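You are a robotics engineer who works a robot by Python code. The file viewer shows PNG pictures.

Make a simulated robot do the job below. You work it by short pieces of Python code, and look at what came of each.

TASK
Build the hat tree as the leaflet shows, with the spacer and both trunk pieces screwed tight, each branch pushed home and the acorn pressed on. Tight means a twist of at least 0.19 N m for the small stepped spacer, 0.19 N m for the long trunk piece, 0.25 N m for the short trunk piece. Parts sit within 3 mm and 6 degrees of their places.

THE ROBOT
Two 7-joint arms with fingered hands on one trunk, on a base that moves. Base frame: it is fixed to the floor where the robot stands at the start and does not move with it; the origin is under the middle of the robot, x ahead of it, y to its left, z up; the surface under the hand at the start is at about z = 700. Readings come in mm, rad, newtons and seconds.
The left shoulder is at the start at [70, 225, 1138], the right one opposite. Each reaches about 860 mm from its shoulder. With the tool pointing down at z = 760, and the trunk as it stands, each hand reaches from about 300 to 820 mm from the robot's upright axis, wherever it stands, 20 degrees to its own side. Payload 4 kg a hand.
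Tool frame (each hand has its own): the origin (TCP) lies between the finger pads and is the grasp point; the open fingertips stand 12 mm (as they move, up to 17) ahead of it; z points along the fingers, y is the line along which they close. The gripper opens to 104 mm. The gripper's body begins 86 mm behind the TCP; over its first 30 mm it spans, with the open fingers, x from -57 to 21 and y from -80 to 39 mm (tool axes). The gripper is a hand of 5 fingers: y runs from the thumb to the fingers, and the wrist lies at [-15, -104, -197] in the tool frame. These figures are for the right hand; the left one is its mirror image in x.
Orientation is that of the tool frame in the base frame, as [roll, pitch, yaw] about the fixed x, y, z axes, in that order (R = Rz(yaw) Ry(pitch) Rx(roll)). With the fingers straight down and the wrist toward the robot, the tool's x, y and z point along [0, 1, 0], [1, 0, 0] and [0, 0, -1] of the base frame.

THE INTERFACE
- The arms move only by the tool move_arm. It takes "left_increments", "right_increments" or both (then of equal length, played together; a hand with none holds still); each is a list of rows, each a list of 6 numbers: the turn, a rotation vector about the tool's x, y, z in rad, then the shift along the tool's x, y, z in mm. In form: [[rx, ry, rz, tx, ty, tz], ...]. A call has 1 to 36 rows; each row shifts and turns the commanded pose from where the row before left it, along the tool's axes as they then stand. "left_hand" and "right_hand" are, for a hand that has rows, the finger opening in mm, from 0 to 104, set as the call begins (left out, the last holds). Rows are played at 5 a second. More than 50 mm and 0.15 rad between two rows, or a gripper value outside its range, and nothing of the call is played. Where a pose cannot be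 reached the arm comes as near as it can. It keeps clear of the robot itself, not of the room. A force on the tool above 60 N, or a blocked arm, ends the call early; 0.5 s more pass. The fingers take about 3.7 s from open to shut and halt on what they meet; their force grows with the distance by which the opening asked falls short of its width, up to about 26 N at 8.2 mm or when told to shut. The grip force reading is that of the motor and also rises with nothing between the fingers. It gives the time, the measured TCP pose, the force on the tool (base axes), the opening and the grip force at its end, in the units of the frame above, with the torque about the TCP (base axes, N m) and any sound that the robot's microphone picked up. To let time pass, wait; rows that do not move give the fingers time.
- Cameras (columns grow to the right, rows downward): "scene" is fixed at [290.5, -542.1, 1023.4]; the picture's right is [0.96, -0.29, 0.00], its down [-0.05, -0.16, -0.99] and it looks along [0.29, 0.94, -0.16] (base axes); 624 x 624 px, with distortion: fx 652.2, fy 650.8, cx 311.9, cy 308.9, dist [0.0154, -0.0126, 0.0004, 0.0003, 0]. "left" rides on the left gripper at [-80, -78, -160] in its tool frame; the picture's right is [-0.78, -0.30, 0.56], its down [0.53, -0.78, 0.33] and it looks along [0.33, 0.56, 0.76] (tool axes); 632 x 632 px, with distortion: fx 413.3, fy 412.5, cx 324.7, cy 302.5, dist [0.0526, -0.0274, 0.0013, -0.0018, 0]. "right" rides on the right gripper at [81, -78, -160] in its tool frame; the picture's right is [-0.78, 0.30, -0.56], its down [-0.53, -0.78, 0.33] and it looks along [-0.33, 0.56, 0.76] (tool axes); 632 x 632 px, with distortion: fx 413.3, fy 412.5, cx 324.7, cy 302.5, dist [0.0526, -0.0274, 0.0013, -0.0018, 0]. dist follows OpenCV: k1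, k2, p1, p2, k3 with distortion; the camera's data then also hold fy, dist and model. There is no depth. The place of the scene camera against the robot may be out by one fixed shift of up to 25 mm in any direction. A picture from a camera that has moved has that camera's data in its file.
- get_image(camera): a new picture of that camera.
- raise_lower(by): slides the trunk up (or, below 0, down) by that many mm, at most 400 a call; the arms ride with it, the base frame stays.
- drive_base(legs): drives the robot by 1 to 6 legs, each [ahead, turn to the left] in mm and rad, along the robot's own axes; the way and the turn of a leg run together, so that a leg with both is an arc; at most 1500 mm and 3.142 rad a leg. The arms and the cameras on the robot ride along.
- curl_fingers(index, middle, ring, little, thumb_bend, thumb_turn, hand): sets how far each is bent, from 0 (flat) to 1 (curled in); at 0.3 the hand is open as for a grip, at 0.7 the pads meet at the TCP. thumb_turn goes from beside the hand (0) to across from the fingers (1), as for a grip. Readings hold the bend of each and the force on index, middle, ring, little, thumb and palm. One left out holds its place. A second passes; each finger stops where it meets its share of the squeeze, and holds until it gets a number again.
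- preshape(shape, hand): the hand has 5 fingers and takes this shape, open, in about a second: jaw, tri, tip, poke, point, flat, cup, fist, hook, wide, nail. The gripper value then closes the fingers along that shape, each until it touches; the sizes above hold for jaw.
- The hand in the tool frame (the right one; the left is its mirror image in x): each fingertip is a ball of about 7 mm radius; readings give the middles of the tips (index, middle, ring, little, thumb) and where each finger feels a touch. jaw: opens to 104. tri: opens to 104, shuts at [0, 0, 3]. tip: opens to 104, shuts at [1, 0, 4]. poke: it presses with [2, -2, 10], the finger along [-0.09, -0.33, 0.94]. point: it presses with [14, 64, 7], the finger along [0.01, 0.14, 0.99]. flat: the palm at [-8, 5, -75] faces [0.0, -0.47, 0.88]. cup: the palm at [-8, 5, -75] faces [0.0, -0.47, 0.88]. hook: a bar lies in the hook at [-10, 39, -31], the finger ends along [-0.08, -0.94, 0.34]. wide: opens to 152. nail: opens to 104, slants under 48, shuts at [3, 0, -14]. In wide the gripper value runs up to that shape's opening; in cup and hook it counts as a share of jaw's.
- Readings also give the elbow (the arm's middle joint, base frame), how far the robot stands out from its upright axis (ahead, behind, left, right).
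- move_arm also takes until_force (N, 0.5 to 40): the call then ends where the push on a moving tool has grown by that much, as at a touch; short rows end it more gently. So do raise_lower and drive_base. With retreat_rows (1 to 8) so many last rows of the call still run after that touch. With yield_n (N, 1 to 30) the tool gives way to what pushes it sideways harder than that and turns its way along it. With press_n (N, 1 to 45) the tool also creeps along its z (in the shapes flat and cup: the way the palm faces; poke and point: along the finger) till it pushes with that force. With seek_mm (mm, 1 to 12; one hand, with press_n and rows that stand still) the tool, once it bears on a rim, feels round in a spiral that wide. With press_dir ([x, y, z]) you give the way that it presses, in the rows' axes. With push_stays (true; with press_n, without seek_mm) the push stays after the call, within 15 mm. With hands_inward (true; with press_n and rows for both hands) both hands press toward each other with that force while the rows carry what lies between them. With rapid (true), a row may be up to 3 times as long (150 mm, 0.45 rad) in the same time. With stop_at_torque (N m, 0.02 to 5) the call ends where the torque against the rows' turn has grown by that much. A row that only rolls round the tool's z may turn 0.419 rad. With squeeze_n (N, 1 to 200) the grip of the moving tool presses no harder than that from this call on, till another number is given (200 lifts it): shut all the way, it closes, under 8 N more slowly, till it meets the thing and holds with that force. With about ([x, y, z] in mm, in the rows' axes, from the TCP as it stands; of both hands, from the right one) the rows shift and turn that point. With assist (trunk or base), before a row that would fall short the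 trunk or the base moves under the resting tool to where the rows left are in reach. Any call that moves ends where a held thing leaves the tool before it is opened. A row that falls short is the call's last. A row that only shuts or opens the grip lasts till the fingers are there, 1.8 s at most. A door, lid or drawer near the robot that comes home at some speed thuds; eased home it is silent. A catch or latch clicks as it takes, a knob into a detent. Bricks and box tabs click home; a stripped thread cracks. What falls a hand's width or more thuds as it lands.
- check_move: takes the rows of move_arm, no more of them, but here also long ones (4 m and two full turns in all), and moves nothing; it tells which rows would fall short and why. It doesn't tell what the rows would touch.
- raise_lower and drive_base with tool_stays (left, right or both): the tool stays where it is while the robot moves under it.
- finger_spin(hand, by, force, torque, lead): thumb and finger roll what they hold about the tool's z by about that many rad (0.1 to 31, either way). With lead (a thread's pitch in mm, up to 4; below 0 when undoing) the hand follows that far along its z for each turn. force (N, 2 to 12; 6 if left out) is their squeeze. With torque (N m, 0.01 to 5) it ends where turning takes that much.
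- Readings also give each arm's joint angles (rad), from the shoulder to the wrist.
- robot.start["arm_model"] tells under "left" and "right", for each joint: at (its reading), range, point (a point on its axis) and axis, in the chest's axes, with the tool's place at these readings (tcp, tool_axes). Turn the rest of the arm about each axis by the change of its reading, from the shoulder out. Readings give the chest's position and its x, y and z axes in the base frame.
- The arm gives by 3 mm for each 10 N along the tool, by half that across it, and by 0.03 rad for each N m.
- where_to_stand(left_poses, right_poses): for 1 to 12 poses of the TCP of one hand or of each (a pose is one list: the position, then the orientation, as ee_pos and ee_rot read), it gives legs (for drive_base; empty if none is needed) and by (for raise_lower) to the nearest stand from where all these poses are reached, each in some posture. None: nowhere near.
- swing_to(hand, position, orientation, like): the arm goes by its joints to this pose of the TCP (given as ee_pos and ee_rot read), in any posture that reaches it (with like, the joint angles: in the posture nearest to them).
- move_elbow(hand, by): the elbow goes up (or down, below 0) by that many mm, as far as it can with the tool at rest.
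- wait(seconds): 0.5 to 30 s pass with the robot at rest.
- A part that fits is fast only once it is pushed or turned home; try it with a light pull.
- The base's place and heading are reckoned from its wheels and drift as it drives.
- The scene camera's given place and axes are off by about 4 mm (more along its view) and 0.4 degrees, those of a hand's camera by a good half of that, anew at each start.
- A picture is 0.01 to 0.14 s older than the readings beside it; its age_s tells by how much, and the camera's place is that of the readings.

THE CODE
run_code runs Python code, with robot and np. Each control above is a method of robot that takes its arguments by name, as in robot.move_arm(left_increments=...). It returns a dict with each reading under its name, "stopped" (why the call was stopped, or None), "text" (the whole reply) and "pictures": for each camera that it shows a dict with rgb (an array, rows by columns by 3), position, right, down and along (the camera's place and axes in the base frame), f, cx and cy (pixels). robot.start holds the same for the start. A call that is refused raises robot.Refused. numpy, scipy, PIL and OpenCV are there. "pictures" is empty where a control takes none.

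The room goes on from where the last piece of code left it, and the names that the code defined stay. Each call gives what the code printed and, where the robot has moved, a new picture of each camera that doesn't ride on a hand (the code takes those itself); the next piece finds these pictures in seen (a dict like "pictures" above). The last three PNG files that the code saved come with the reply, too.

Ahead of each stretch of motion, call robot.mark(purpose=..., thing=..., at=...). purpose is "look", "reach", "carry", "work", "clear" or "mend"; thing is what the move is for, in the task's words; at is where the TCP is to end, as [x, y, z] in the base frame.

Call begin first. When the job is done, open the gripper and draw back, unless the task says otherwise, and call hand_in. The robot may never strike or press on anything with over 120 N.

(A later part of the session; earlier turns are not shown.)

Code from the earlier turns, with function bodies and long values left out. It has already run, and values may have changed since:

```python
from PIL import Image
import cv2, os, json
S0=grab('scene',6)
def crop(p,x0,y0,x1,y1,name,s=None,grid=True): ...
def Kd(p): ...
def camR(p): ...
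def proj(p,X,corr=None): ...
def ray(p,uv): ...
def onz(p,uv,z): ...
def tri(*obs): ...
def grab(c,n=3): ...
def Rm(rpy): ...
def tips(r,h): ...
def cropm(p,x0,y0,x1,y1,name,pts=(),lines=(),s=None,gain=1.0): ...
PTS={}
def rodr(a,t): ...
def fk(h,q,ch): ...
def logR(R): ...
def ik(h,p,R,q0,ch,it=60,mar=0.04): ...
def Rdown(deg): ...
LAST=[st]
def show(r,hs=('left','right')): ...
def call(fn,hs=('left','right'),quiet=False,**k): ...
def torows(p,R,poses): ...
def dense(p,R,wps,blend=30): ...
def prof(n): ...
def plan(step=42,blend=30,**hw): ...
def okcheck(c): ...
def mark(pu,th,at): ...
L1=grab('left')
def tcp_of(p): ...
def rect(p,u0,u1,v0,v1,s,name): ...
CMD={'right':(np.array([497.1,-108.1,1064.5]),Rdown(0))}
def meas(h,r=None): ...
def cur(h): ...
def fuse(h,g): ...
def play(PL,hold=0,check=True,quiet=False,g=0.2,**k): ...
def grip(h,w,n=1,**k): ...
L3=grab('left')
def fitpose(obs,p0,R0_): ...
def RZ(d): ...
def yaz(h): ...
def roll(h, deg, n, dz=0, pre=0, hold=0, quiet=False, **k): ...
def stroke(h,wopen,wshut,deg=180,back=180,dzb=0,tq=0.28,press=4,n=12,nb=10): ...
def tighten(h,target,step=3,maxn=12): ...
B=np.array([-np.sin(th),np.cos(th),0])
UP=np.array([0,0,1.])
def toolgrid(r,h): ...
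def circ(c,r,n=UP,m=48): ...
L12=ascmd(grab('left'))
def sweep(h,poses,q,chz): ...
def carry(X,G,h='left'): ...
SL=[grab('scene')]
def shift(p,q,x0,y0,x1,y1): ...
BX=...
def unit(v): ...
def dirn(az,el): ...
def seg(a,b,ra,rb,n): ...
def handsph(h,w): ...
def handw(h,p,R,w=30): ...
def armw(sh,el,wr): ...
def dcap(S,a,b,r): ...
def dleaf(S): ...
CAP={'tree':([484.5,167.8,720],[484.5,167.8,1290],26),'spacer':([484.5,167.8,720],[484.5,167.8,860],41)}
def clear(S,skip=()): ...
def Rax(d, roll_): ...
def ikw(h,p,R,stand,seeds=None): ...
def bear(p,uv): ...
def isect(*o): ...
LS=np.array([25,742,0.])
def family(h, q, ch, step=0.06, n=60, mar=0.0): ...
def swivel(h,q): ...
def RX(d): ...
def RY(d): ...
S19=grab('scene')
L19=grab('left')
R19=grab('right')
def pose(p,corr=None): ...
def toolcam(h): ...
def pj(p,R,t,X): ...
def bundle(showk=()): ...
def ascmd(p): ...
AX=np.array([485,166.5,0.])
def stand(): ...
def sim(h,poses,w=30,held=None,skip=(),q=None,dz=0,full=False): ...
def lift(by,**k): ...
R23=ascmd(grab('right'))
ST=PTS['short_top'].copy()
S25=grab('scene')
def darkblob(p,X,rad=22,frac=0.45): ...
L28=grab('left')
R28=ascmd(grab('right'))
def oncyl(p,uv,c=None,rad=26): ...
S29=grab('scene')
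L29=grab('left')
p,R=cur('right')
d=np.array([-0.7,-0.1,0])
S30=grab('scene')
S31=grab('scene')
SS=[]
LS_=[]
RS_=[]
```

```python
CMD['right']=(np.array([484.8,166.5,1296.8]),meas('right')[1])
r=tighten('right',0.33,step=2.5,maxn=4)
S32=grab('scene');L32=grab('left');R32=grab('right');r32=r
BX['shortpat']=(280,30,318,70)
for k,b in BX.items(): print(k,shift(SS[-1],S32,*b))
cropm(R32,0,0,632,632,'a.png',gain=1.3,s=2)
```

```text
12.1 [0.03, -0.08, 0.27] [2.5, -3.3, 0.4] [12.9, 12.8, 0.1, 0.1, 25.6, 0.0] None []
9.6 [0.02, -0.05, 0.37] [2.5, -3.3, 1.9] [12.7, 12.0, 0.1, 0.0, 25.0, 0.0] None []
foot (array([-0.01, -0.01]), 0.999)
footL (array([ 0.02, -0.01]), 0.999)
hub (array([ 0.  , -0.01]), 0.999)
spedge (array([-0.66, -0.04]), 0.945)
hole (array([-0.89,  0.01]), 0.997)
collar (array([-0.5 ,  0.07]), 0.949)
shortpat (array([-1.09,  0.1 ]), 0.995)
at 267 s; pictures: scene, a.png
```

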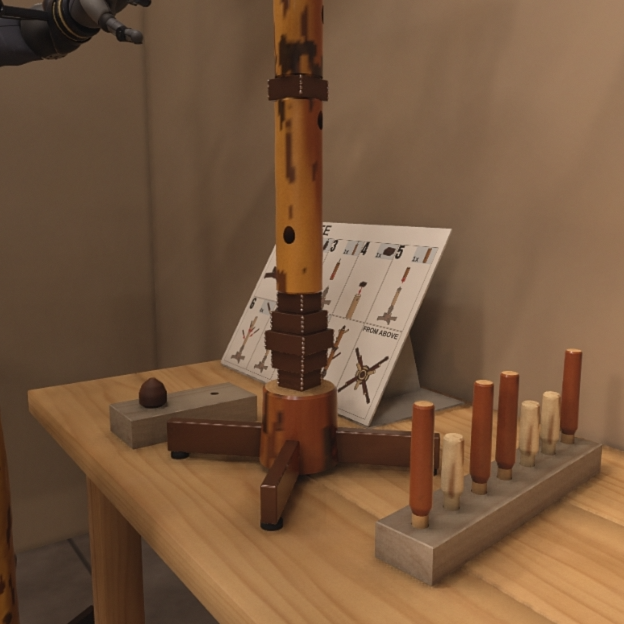

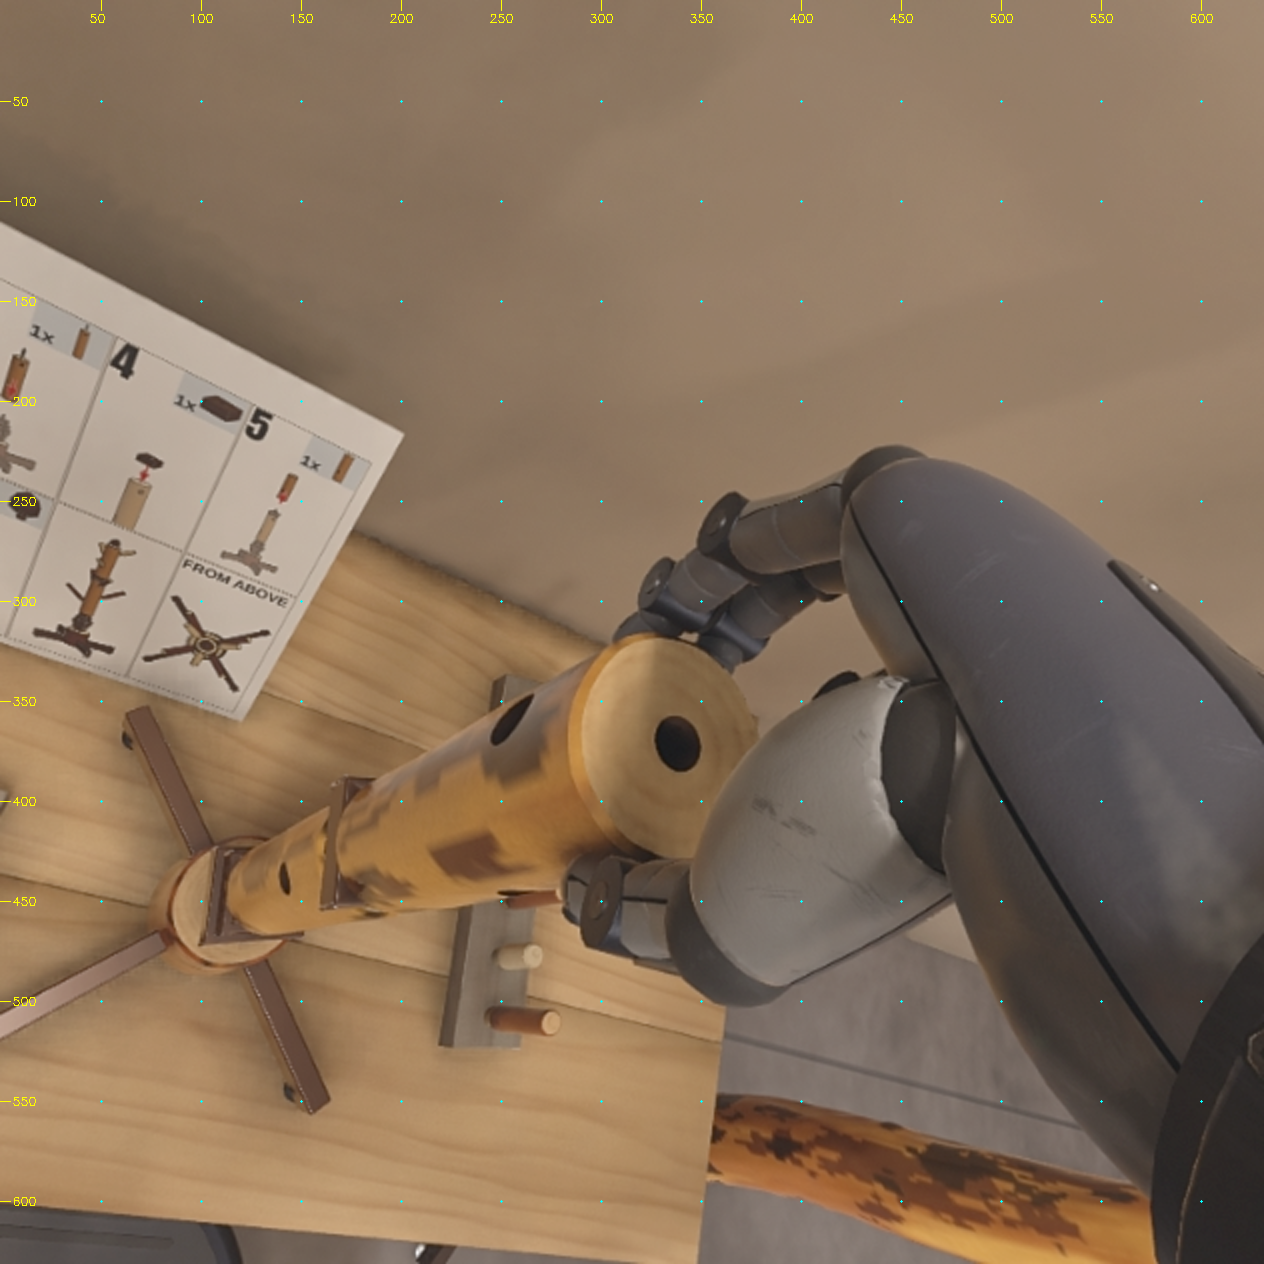

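```python
def holefit(p,az,z,c=None,rad=26,ret=False):
    c=AX if c is None else c;R,t=pose(p)
    for it in range(3):
        Y,Z=np.meshgrid(np.arange(-12,12.01,.1),np.arange(16,-16.01,-.1));u=dirn(az,0);w=np.cross(UP,u)
        X=c*[1,1,0]+np.sqrt(rad**2-Y**2)[...,None]*u+Y[...,None]*w+(z+Z)[...,None]*UP
        uv=pj(p,R,t,X.reshape(-1,3)).reshape(*Y.shape,2).astype('f');im=cv2.remap(p['rgb'],uv[...,0],uv[...,1],cv2.INTER_CUBIC);g=im[...,0].astype('f')
        ins=(Y/4)**2+(Z/6)**2<1;ring=((Y/8.5)**2+(Z/12)**2>1)&((Y/10.5)**2+(Z/14.5)**2<1)
        a=np.percentile(g[ins],60);b=np.percentile(g[ring],20);m=(g<(a+b)/2)&((Y/10)**2+(Z/14)**2<1)
        n,lab=cv2.connectedComponents(m.astype(np.uint8));k=np.argmax(np.bincount(lab[ins&m]));m=lab==k
        az+=np.degrees(np.arcsin(Y[m].mean()/rad));z+=Z[m].mean()
    wd,ht=4*Y[m].std(),4*Z[m].std()
    print('az %.1f z %.1f w %.1f h %.1f el %.1f'%(az%360,z,wd,ht,np.degrees(np.arccos(min(1,wd/ht)))))
    im=(255*(im/255.)**0.6).astype(np.uint8);cs_,_=cv2.findContours(m.astype(np.uint8),0,1);cv2.drawContours(im,cs_,-1,(0,255,0),1)
    return (az%360,z,im)
ims=[]
print('h1');ims+=[holefit(S32,*oncyl(S32,(288.7,234.5)))[2]]
print('h4');ims+=[holefit(S32,*oncyl(S32,(319.8,120)))[2]]
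print('h3');ims+=[holefit(L32,*oncyl(L32,(523,526.5)))[2],holefit(L19,*oncyl(L19,(411,352)))[2]]
print('h1 then');holefit(S19,*oncyl(S19,(290,234.5)))
print('half turn: h2,h3');ims+=[holefit(SL[0],*oncyl(SL[0],(287.7,184)))[2],holefit(SL[0],*oncyl(SL[0],(319.5,146)))[2]]
print('h1,h4');holefit(SL[1],*oncyl(SL[1],(287.7,224)));holefit(SL[1],*oncyl(SL[1],(319.7,109)))
print('h4 in hand');ims+=[holefit(L12,*oncyl(L12,(391,371),PTS['long_top']),c=PTS['long_top'])[2]]
print('h4,h1 on table');ims+=[holefit(S0,*oncyl(S0,(473.7,292.5),PTS['long_top']),c=PTS['long_top'])[2],holefit(L1,*oncyl(L1,(481.5,50.5),PTS['long_top']),c=PTS['long_top'])[2]]
print('s3');ims+=[holefit(L28,113.5,1230.7)[2]]
print('s1');ims+=[holefit(R19,250.7,804,c=ST)[2]]
Image.fromarray(np.vstack([np.hstack(ims[:6]),np.hstack(ims[6:]+[ims[0]*0])])).save('a.png')
print(oncyl(L32,(360.5,311)),oncyl(L29,(349.5,277.5)))
a=PTS['lf_tr'];b=PTS['lf_br'];dn=unit(b-a);lf=B
rect(L1,85,175,160,300,9,'b.png');rect(L3,0,260,150,300,5,'c.png')
```

```text
h1
az 229.0 z 968.8 w 13.8 h 18.7 el 42.6
h4
az 315.2 z 1088.2 w 10.8 h 18.2 el 53.4
h3
az 138.9 z 1048.8 w 14.2 h 18.6 el 40.4
az 140.4 z 1048.6 w 14.1 h 18.4 el 39.8
h1 then
az 232.9 z 968.7 w 13.9 h 18.7 el 41.9
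half turn: h2,h3
az 228.1 z 1021.4 w 13.2 h 18.7 el 44.9
az 315.9 z 1061.0 w 13.3 h 16.9 el 37.7
h1,h4
az 227.6 z 979.5 w 13.7 h 18.8 el 43.4
az 315.6 z 1099.3 w 11.8 h 18.6 el 50.7
h4 in hand
az 235.5 z 884.1 w 12.6 h 18.9 el 48.3
h4,h1 on table
az 240.7 z 883.9 w 13.9 h 18.2 el 40.2
az 149.9 z 764.0 w 13.9 h 18.6 el 41.8
s3
az 112.8 z 1230.6 w 13.7 h 18.8 el 43.1
s1
az 252.6 z 804.1 w 14.4 h 19.0 el 40.8
(np.float64(94.84785269400835), np.float64(1276.1605516453926)) (np.float64(117.98926763333212), np.float64(1307.1659886329))
at 267 s; pictures: a.png, b.png, c.png
```

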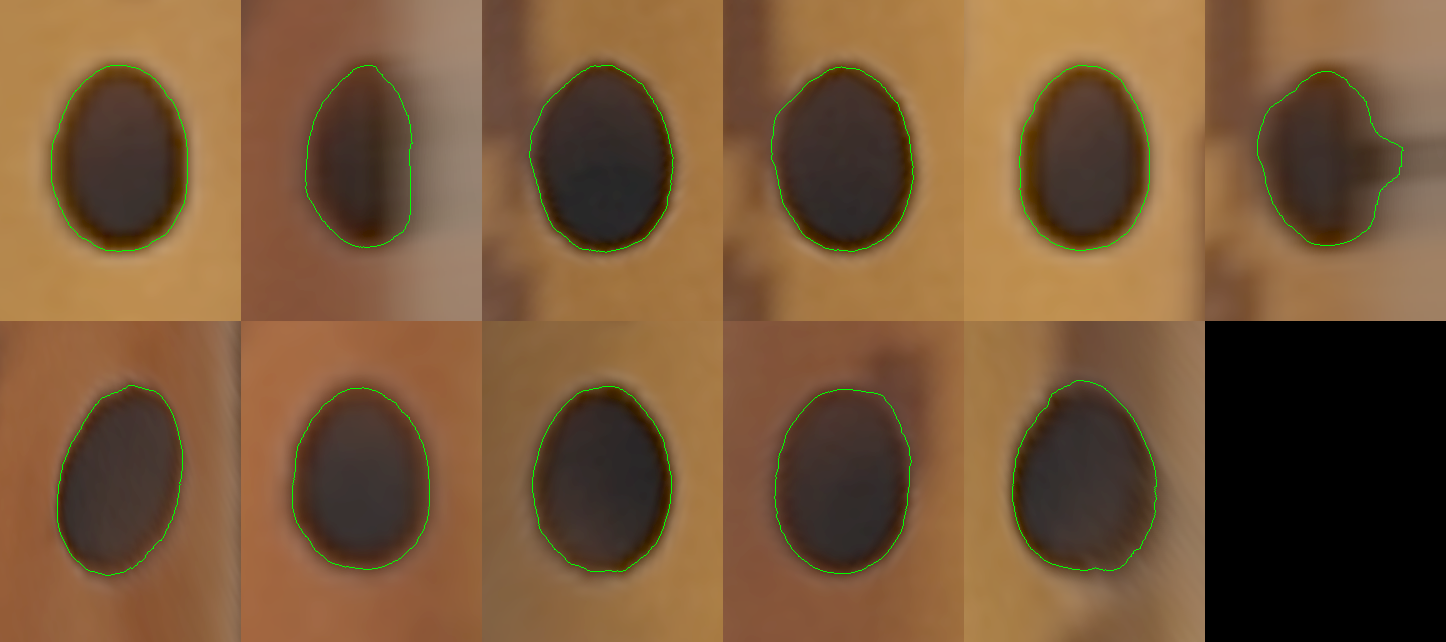

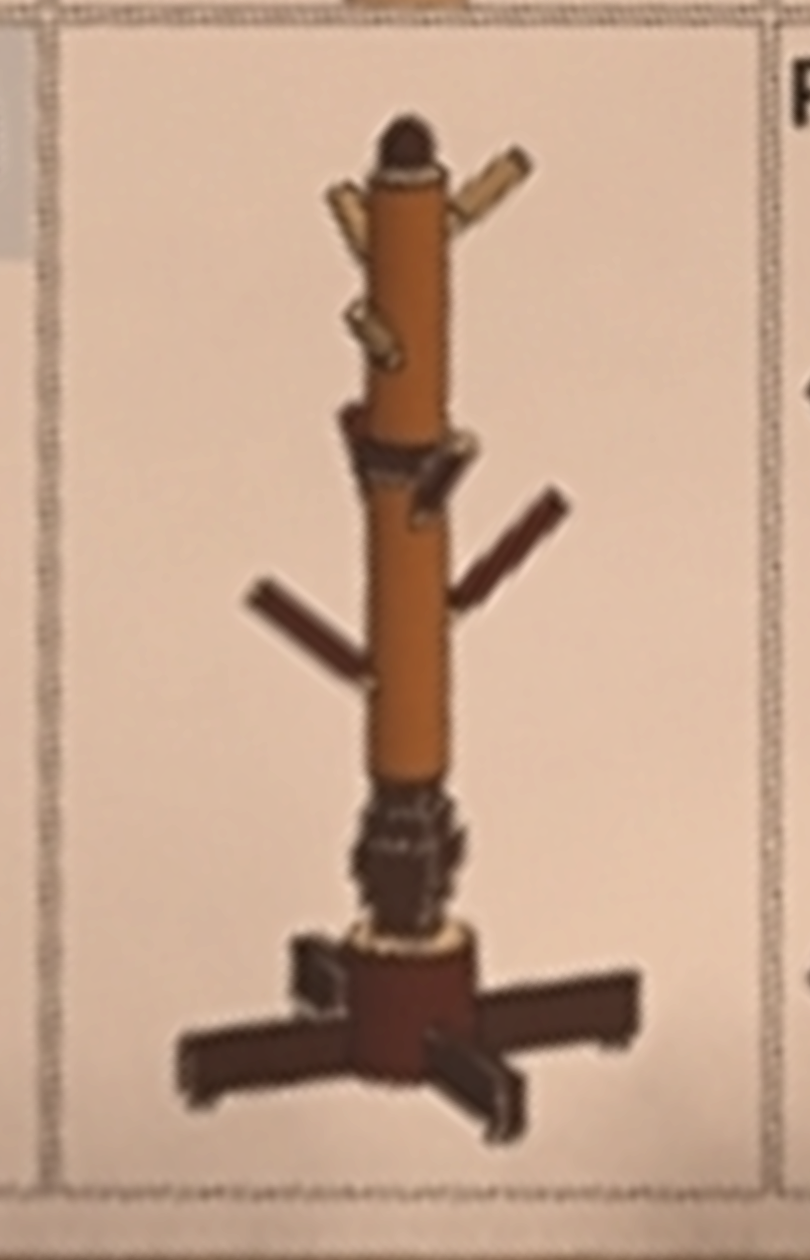

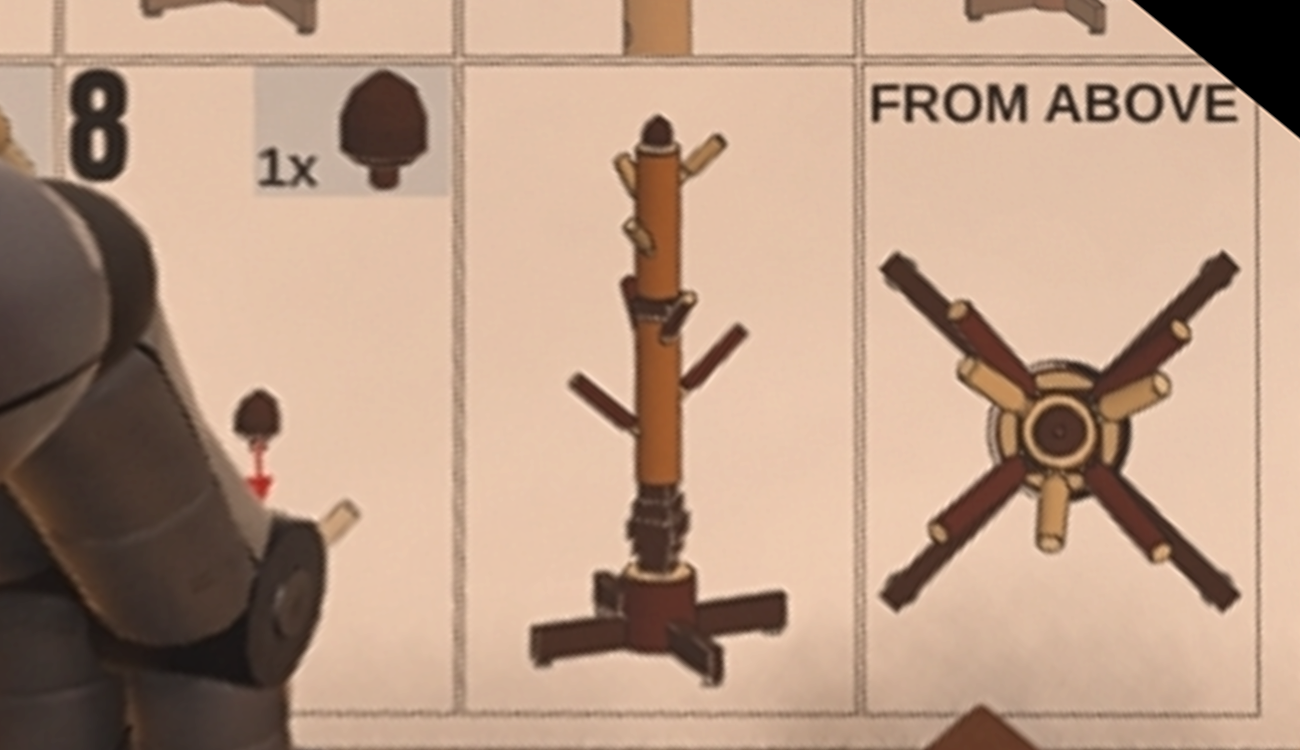

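```python
cropm(R28,0,0,632,632,'a.png',[LS+[0,0,z] for z in range(700,1500,100)],gain=1.3,s=2)
cropm(R23,0,0,632,632,'b.png',[LS+[0,0,z] for z in range(700,1500,100)],gain=1.3,s=2)
CAP.pop('short');CAP.pop('stud');CAP['tree']=(AX+[0,0,720],AX+[0,0,1295],26);CAP['collar']=(AX+[0,0,1118],AX+[0,0,1124],32)
HOLE=dict(h1=[229,968.7],h2=[49,1008.7],h3=[139,1048.7],h4=[319,1088.5],s2=[97,1276],s1=[217,1236],s3=[337,1196]);EL=42.
def hpos(k): az,z=HOLE[k]; return AX+26*dirn(az,0)+[0,0,z],dirn(az,EL)
def other(h):
    g='left' if h=='right' else 'right';o,M=stand();Pw=fk(g,LAST[0][g+'_joint angles'],[0,0,0])[2]@M.T+o
    return np.r_[handw(g,*cur(g),LAST[0][g+'_opening']),armw(Pw[1],Pw[3],Pw[5])]
def dss(S,T): return (np.linalg.norm(S[:,None,:3]-T[None,:,:3],axis=2)-S[:,None,3]-T[None,:,3]).min()
def chk(h,poses,**k):
    o=sim(h,poses,**k);T=other(h);print('  other arm %.0f'%min(dss(x['S'],T) for x in o))
    rows=torows(*cur(h),poses[::1 if len(poses)<=36 else 2]);t=robot.check_move(**{h+'_increments':rows[:36]})['text'];print('  ',t.split('\n')[0][:300]);return o
b0=PTS['b0']
PL=plan(left=[((350,195,1030),Rdown(-50)),((425,25,925),Rdown(-15)),(b0+[0,0,45],Rdown(5))],blend=60)
o=chk('left',PL['left']+[(b0-[0,0,28],Rdown(5))],w=34,skip=('b0',),full=True)
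```

```text
[ 338.2   328.86 1229.98] e12 m0.00 (118, 'lsb') (48, 'lsb') (999, '') [ -89.  522. 1174.] [ 2.67  1.98 -2.57  2.23  2.79 -0.83 -1.34]
[ 339.37  315.66 1210.26] e0 m0.01 (132, 'lsb') (46, 'lsb') (999, '') [ -89.  530. 1199.] [ 2.56  1.9  -2.56  2.27  2.75 -0.76 -1.34]
[ 340.82  299.16 1185.61] e0 m0.14 (140, 'tree') (38, 'lsb') (999, '') [ -83.  543. 1240.] [ 2.35  1.77 -2.43  2.33  2.72 -0.65 -1.34]
[ 342.27  282.66 1160.96] e0 m0.13 (124, 'tree') (27, 'lsb') (999, '') [ -66.  553. 1266.] [ 2.17  1.68 -2.3   2.38  2.59 -0.54 -1.22]
[ 343.73  266.16 1136.31] e0 m0.09 (108, 'collar') (9, 'lsb') (999, '') [ -41.  562. 1284.] [ 2.1   1.58 -2.26  2.43  2.33 -0.46 -0.97]
[ 345.18  249.66 1111.66] e0 m0.05 (90, 'collar') (-9, 'lsb') (999, '') [  -5.  570. 1304.] [ 2.07  1.45 -2.27  2.47  1.98 -0.39 -0.6 ]
[ 346.64  233.16 1087.01] e0 m0.03 (74, 'collar') (-13, 'lsb') (999, '') [  43.  573. 1326.] [ 2.05  1.29 -2.28  2.49  1.57 -0.38 -0.14]
[ 348.32  216.37 1062.45] e0 m0.02 (63, 'collar') (8, 'lsb') (999, '') [ 100.  567. 1344.] [ 2.    1.11 -2.26  2.49  1.22 -0.43  0.29]
[ 353.02  195.86 1038.98] e0 m0.04 (57, 'collar') (46, 'lsb') (999, '') [ 156.  554. 1340.] [ 1.88  0.94 -2.18  2.48  0.99 -0.56  0.61]
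[ 361.6   170.55 1016.93] e0 m0.07 (39, 'collar') (93, 'lsb') (999, '') [ 207.  534. 1321.] [ 1.74  0.79 -2.09  2.45  0.82 -0.71  0.86]
[374.08 140.42 996.29] e0 m0.11 (28, 'tree') (124, 'tree') (999, '') [ 251.  508. 1291.] [ 1.61  0.64 -2.01  2.4   0.69 -0.87  1.08]
[388.35 108.07 976.31] e0 m0.18 (24, 'tree') (111, 'tree') (999, '') [ 287.  474. 1259.] [ 1.5   0.49 -1.96  2.33  0.59 -1.03  1.26]
[402.62  75.72 956.33] e0 m0.28 (35, 'tree') (102, 'collar') (999, '') [ 314.  436. 1229.] [ 1.4   0.34 -1.93  2.24  0.53 -1.17  1.39]
[419.66  44.64 937.87] e0 m0.40 (52, 'tree') (87, 'collar') (999, '') [ 333.  396. 1204.] [ 1.33  0.21 -1.91  2.12  0.5  -1.27  1.49]
[441.25  15.65 921.93] e0 m0.49 (73, 'tree') (69, 'collar') (999, '') [ 344.  357. 1185.] [ 1.27  0.09 -1.89  1.97  0.49 -1.33  1.56]
[467.48 -11.21 908.55] e0 m0.37 (96, 'tree') (53, 'collar') (999, '') [ 351.  319. 1171.] [ 1.22 -0.03 -1.87  1.8   0.5  -1.36  1.6 ]
[497.01 -36.55 896.99] e0 m0.26 (83, 'b2') (42, 'collar') (999, '') [ 353.  281. 1158.] [ 1.17 -0.14 -1.84  1.61  0.51 -1.37  1.61]
[517.73 -54.27 888.93] e0 m0.18 (66, 'b2') (39, 'collar') (999, '') [ 349.  253. 1146.] [ 1.12 -0.22 -1.8   1.45  0.49 -1.38  1.6 ]
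[526.62 -61.86 885.48] e0 m0.15 (60, 'b2') (42, 'collar') (999, '') [ 345.  240. 1137.] [ 1.08 -0.25 -1.77  1.38  0.46 -1.39  1.58]
[526.62 -61.86 812.48] e0 m0.13 (5, 'b1') (65, 'tree') (999, '') [ 321.  224. 1099.] [ 0.94 -0.28 -1.83  1.19  0.34 -1.25  1.57]
left 20 rows: err 12.3 margin 0.00 hand (5, 'b1') arm (-13, 'lsb') held (999, '') elbow [ 321.  224. 1099.] sw 72 [ 0.94 -0.28 -1.83  1.19  0.34 -1.25  1.57]
  other arm 132
   every row is in reach
at 267 s; pictures: scene, a.png, b.png
```

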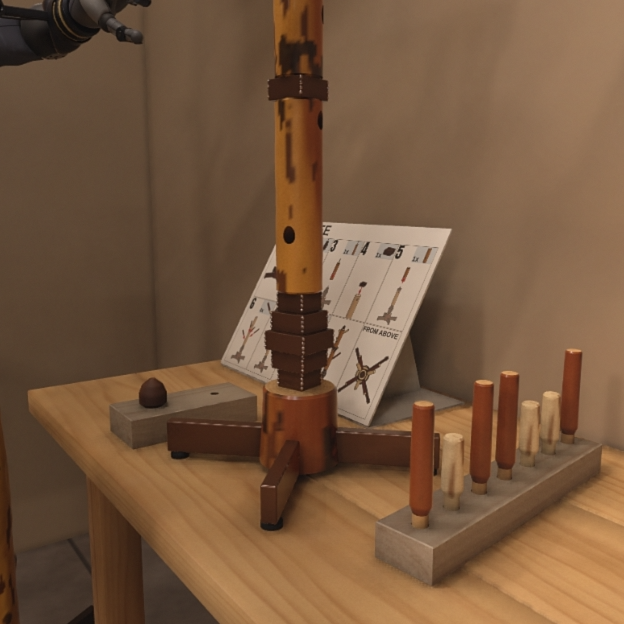

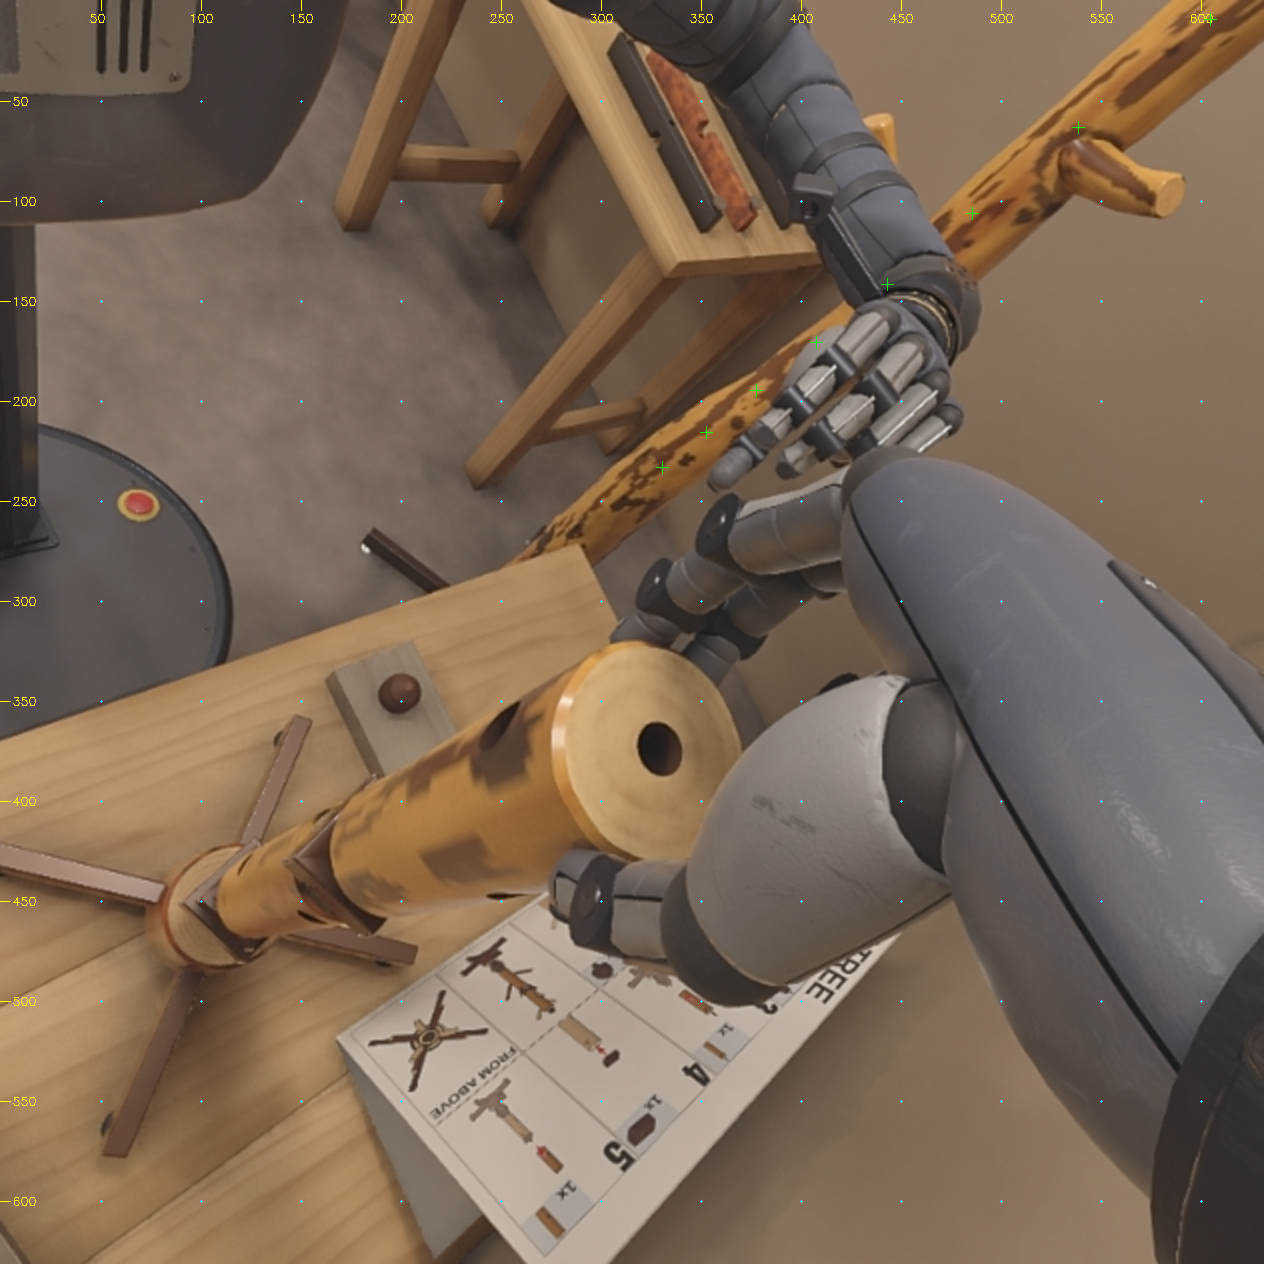

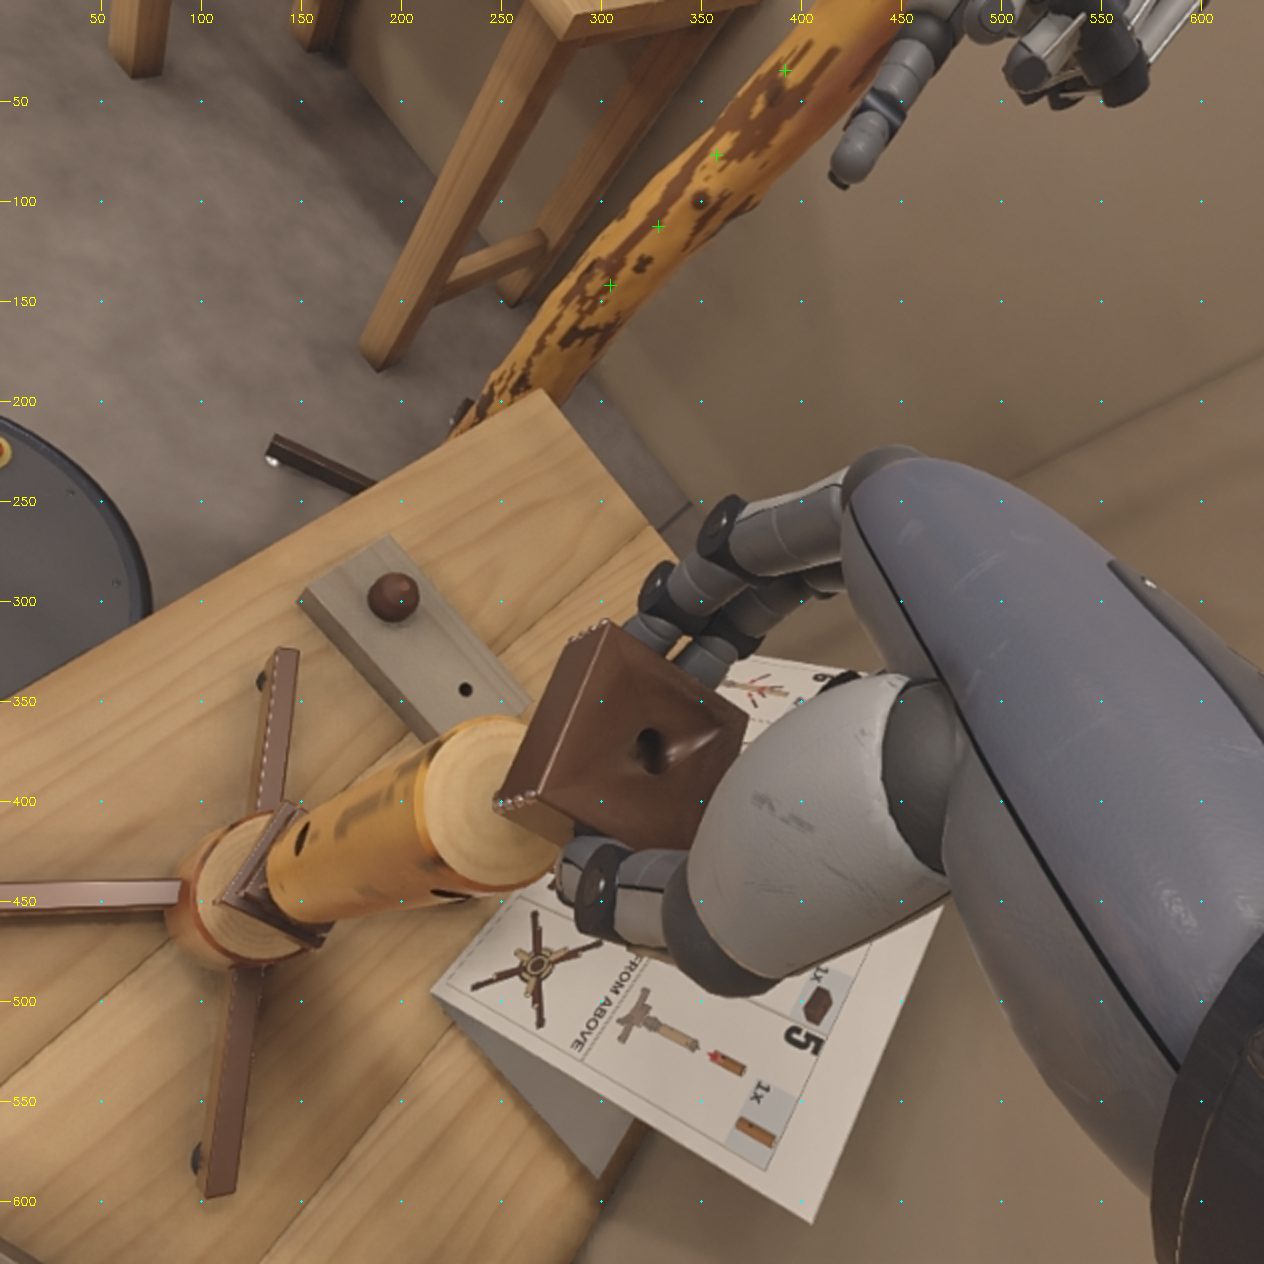

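```python
X,e=tri((R28,(583,96)),(S0,(0,2)));print(X,e)
o_,v_=ray(R28,(439,59));print([np.round(o_+v_*t) for t in (850,900,950,1000)])
LS=np.array([30,748,0.]);CAP.update(ls=(LS,LS+[0,0,1700],48),lsb=(LS+[0,0,1260],X,25),lsb2=(LS+[0,0,1110],o_+v_*900,28))
mark('reach','dark branch',b0-[0,0,28])
pr,Rr=cur('right')
PL=plan(left=[((345,200,1020),Rdown(-50)),((415,20,915),Rdown(-12)),(b0+[0,0,40],Rdown(8))],right=[(pr+[0.5,-0.6,0],Rr@RZ(-2))],blend=60,step=38)
o=sim('left',PL['left'],w=34,skip=('b0',))
r=play(PL,hold=1,left_hand=36);print(r['left_elbow'],r['left_joint angles'],r['chest position'])
L33=ascmd(grab('left'));S33=grab('scene')
cropm(L33,250,250,550,550,'a.png',[PTS['b0'],PTS['b1'],PTS['b2']],[circ(b0,9.5)],gain=1.3)
cropm(S33,340,280,520,540,'b.png',tips(r,'left'),gain=1.3)
```

```text
[ 124.96  743.21 1334.39] [[0.0, 2.1], [-1.6, -1.4]]
[array([ -38.,  637., 1200.]), array([ -70.,  671., 1182.]), array([-102.,  706., 1165.]), array([-134.,  740., 1147.])]
left 21 rows: err 12.9 margin 0.00 hand (31, 'tree') arm (45, 'collar') held (999, '') elbow [ 338.  234. 1125.] sw 72 [ 1.03 -0.26 -1.74  1.35  0.41 -1.43  1.58]
t 272.2 stopped: None
  left [523.9, -63.3, 881.7] z [-0.0, -0.004, -1.0] yaz 7.7 F [0.3, -0.2, -0.5] T [0.0, -0.02, -0.01] open 36.6 grip 0.1 ff [0.0, 0.0, 0.1, 0.0, 0.0, 0.0]
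  right [485.5, 166.1, 1296.0] z [-0.001, -0.002, -1.0] yaz 11.2 F [2.1, -4.7, 0.4] T [0.0, -0.02, 0.27] open 38.8 grip 24.5 ff [13.5, 11.1, 0.0, 0.1, 25.0, 0.0]
   {'right_touch': [[7.6, 23.0, 4.1], [-8.1, 23.2, 3.1], None, None, [1.0, -25.5, 2.8]], "left joints allow a turn about the tool's z of": [2.094, 0.0], "right joints allow a turn about the tool's z of": [1.571, -3.142]}
   meas-cmd [-2.72 -1.44  1.22] [-0.23  0.   -0.31]
   meas-cmd [ 0.2   0.2  -0.74] [-0.29 -0.01 -0.32]
[317.1, 234.1, 1094.0] [0.904, -0.246, -1.613, 1.368, 0.272, -1.478, 1.461] [60.5, 8.5, 1289.1]
at 272 s; pictures: scene, a.png, b.png
```

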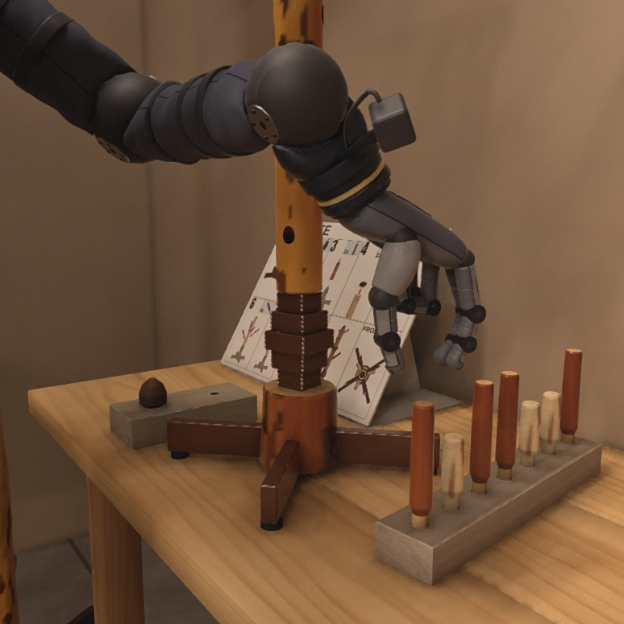

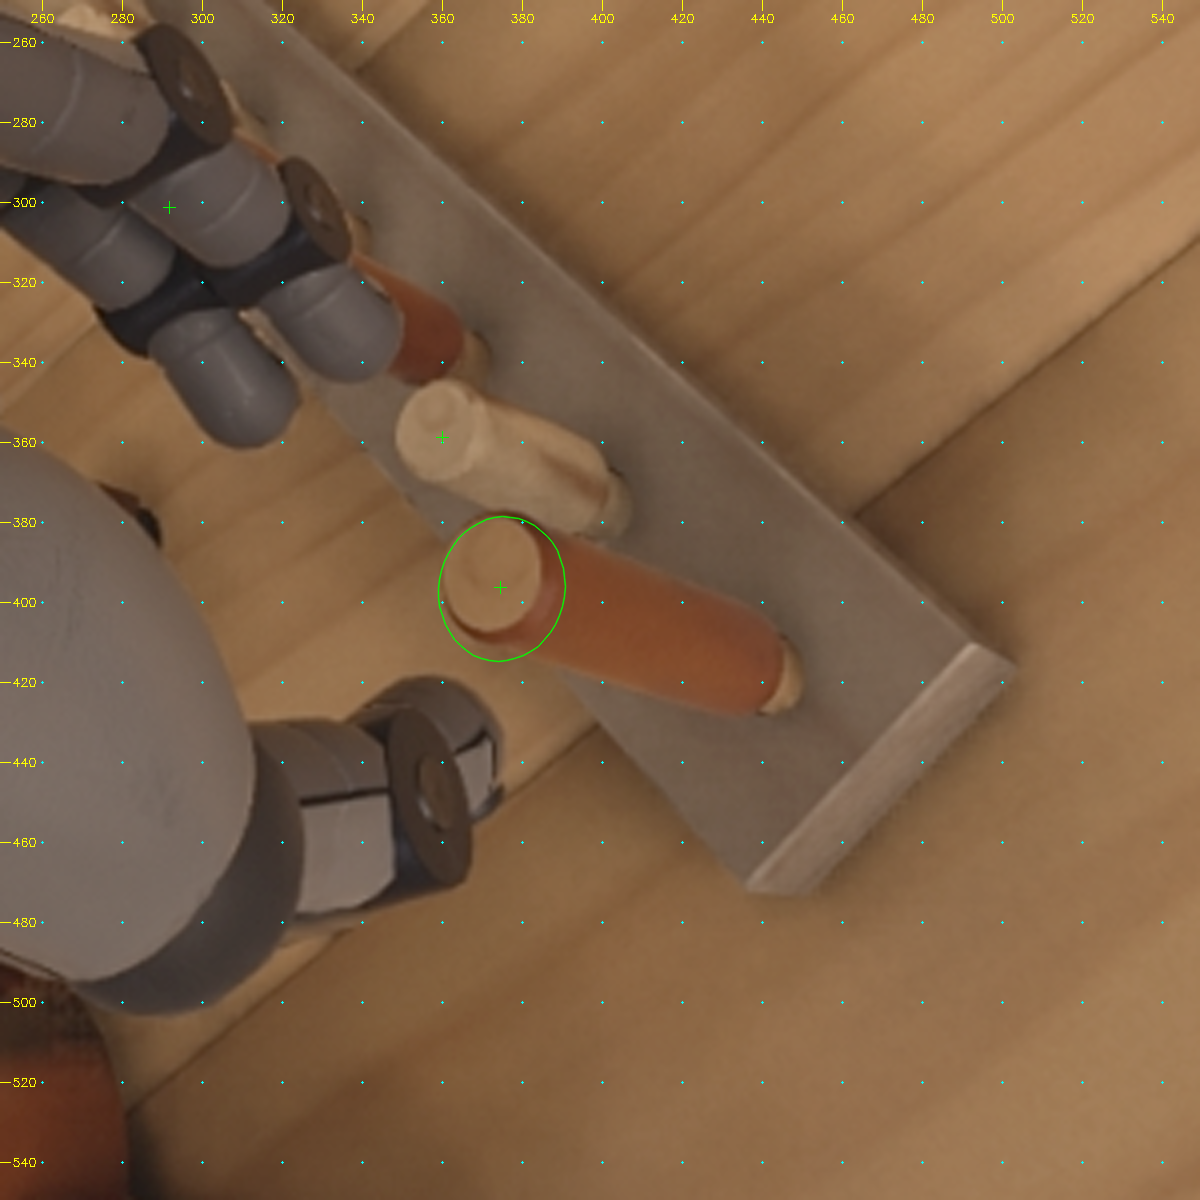

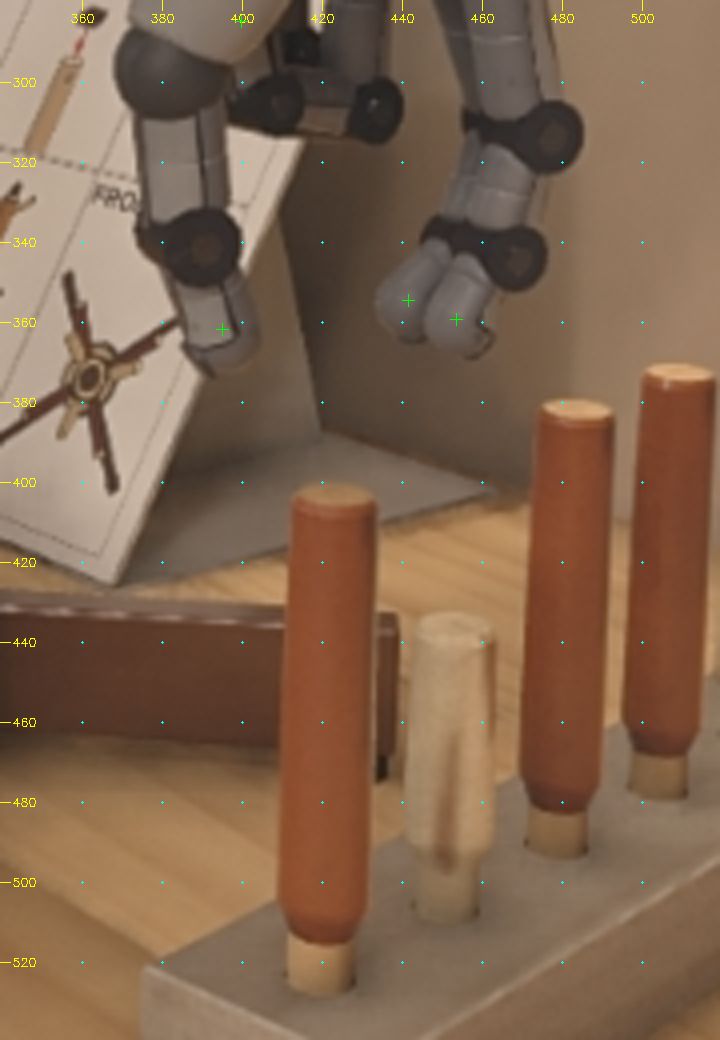

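```python
c=onz(L33,(372.7,393.3),b0[2]);print(c);Rg=Rdown(8);t=c-1.0*Rg[:,1]
r=play(plan(left=[(t+[0,0,20],Rg),(t-[0,0,28],Rg)],step=18,blend=5),hold=1)
L34=ascmd(grab('left'));S34=grab('scene')
print(shift(S33,S34,405,480,437,530))
if max(r['left_finger forces'])<0.5 and np.abs(shift(S33,S34,405,480,437,530)[0]).max()<1:
    r=grip('left',3);print(r['left_fingertips'])
G_b=cur('left');Bc=c
L35=ascmd(grab('left'));S35=grab('scene')
cropm(L34,230,280,480,530,'a.png',[c],[circ(c,9)],gain=1.3)
cropm(L35,230,280,480,530,'b.png',[c],[circ(c,9)],gain=1.3)
cropm(S35,350,360,500,540,'c.png',tips(r,'left'),gain=1.3)
```

```text
[528.51 -61.28 840.48]
CHECK: left hand would fall short: row 5 (row 5: the arm would meet the robot's body; short by 9.0 mm and 0.0 rad; the last pose is in reach with the trunk moved by -50.0 mm; with assist the robot looks for a place from which the rows are in reach)
left fingertips at the last pose, as now bent (base frame): [[553.0, -66.0, 809.0], [551.0, -51.0, 809.0], [517.0, -38.0, 868.0], [514.0, -27.0, 875.0], [501.0, -66.0, 810.0]]
Traceback (most recent call last):
  File "code63", line 2, in <module>
    r=play(plan(left=[(t+[0,0,20],Rg),(t-[0,0,28],Rg)],step=18,blend=5),hold=1)
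  File "code13", line 17, in play
    if not okcheck(c): print('CHECK:',c['text']); raise RuntimeError('falls short')
                                                  ^^^^^^^^^^^^^^^^^^^^^^^^^^^^^^^^^
RuntimeError: falls short
at 272 s; pictures: scene
```

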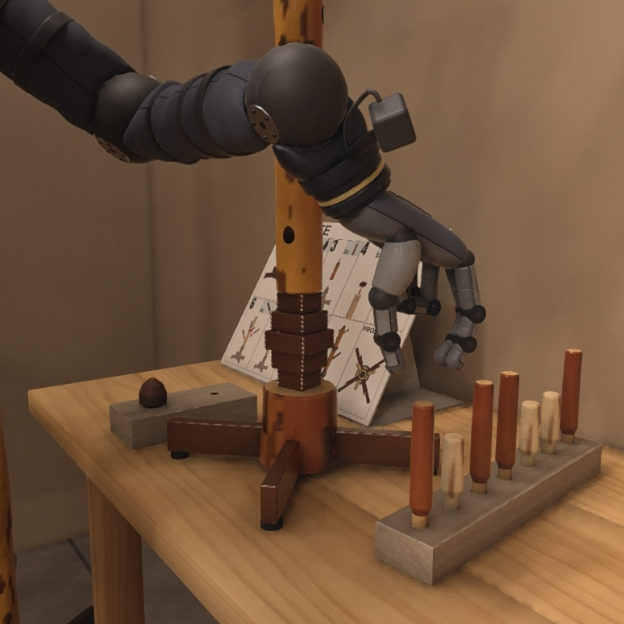

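```python
for yw in (3,0,-4,-8):
    Rg=Rdown(yw);t=c-1.0*Rg[:,1]
    PL=plan(left=[(t+[0,0,15],Rg),(t-[0,0,28],Rg)],step=20,blend=5);print(yw);o=chk('left',PL['left'],w=36,skip=('b0',))
```

```text
3
left 5 rows: err 0.0 margin 0.16 hand (4, 'b1') arm (65, 'collar') held (999, '') elbow [ 297.  226. 1068.] sw 58 [ 0.8  -0.24 -1.65  1.2   0.18 -1.26  1.4 ]
  other arm 186
   every row is in reach
0
left 6 rows: err 0.0 margin 0.16 hand (4, 'b1') arm (64, 'collar') held (999, '') elbow [ 298.  232. 1068.] sw 58 [ 0.81 -0.22 -1.65  1.22  0.2  -1.23  1.36]
  other arm 184
   every row is in reach
-4
left 7 rows: err 0.0 margin 0.16 hand (5, 'b1') arm (63, 'tree') held (999, '') elbow [ 299.  239. 1070.] sw 59 [ 0.82 -0.2  -1.66  1.24  0.22 -1.19  1.3 ]
  other arm 184
   every row is in reach
-8
left 9 rows: err 0.0 margin 0.16 hand (6, 'b1') arm (59, 'tree') held (999, '') elbow [ 300.  246. 1070.] sw 60 [ 0.82 -0.19 -1.66  1.25  0.24 -1.14  1.24]
  other arm 183
   every row is in reach
at 272 s; pictures: scene
```

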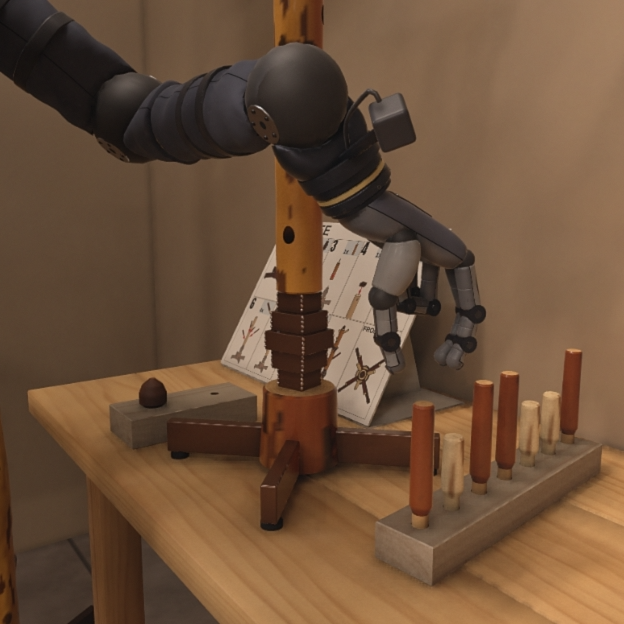

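```python
Rg=Rdown(-3);t=c-1.0*Rg[:,1]
r=play(plan(left=[(t+[0,0,15],Rg),(t-[0,0,28],Rg)],step=20,blend=5),hold=1)
L34=ascmd(grab('left'));S34=grab('scene')
sh=shift(S33,S34,405,480,437,530);print(sh)
if max(r['left_finger forces'])<0.5 and np.abs(sh[0]).max()<1:
    r=grip('left',3);print(r['left_fingertips'])
G_b=cur('left');Bc=c
L35=ascmd(grab('left'));S35=grab('scene')
cropm(L34,230,280,480,530,'a.png',[c],[circ(c,9)],gain=1.3)
cropm(L35,230,280,480,530,'b.png',[c],[circ(c,9)],gain=1.3)
cropm(S35,350,360,500,540,'c.png',tips(r,'left'),gain=1.3)
```

```text
t 274.0 stopped: None
  left [527.5, -61.6, 812.5] z [-0.002, 0.005, -1.0] yaz -3.0 F [0.9, 0.0, 0.3] T [0.0, -0.01, 0.0] open 36.6 grip 0.0 ff [0.1, 0.0, 0.0, 0.0, 0.0, 0.0]
   {'right_touch': [[8.1, 24.4, 4.2], [-7.4, 24.2, 2.9], None, None, [-1.0, -26.3, 2.9]], "left joints allow a turn about the tool's z of": [1.047, 0.0]}
   meas-cmd [-0.01 -0.37  0.02] [0.29 0.13 0.03]
(array([ 0.02, -0.03]), 0.983)
t 276.7 stopped: None
  left [525.4, -61.0, 813.0] z [-0.001, 0.005, -1.0] yaz -3.0 F [-0.2, 0.2, 0.2] T [0.0, -0.06, 0.0] open 9.6 grip 20.3 ff [11.3, 8.7, 0.1, 0.0, 16.0, 0.0]
   {'left_mean force': [0.28, 0.4, -0.06], 'left_touch': [[-7.0, 10.5, 4.0], [6.5, 6.5, 7.0], None, None, [-1.0, -7.4, 2.3]], 'right_mean force': [1.28, -3.74, 1.13], 'right_touch': [[7.9, 24.5, 4.1], [-8.3, 23.8, 2.8], None, None, [0.3, -26.3, 3.4]], "left joints allow a turn about the tool's z of": [1.047, 0.0]}
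   meas-cmd [-2.11  0.3   0.52] [0.23 0.05 0.03]
[[-8.7, 14.2, 3.8], [9.7, 8.4, 3.4], [25.2, -4.6, -64.6], [36.8, -6.1, -69.9], [0.3, -11.5, 1.9]]
at 277 s; pictures: scene, a.png, b.png, c.png
```

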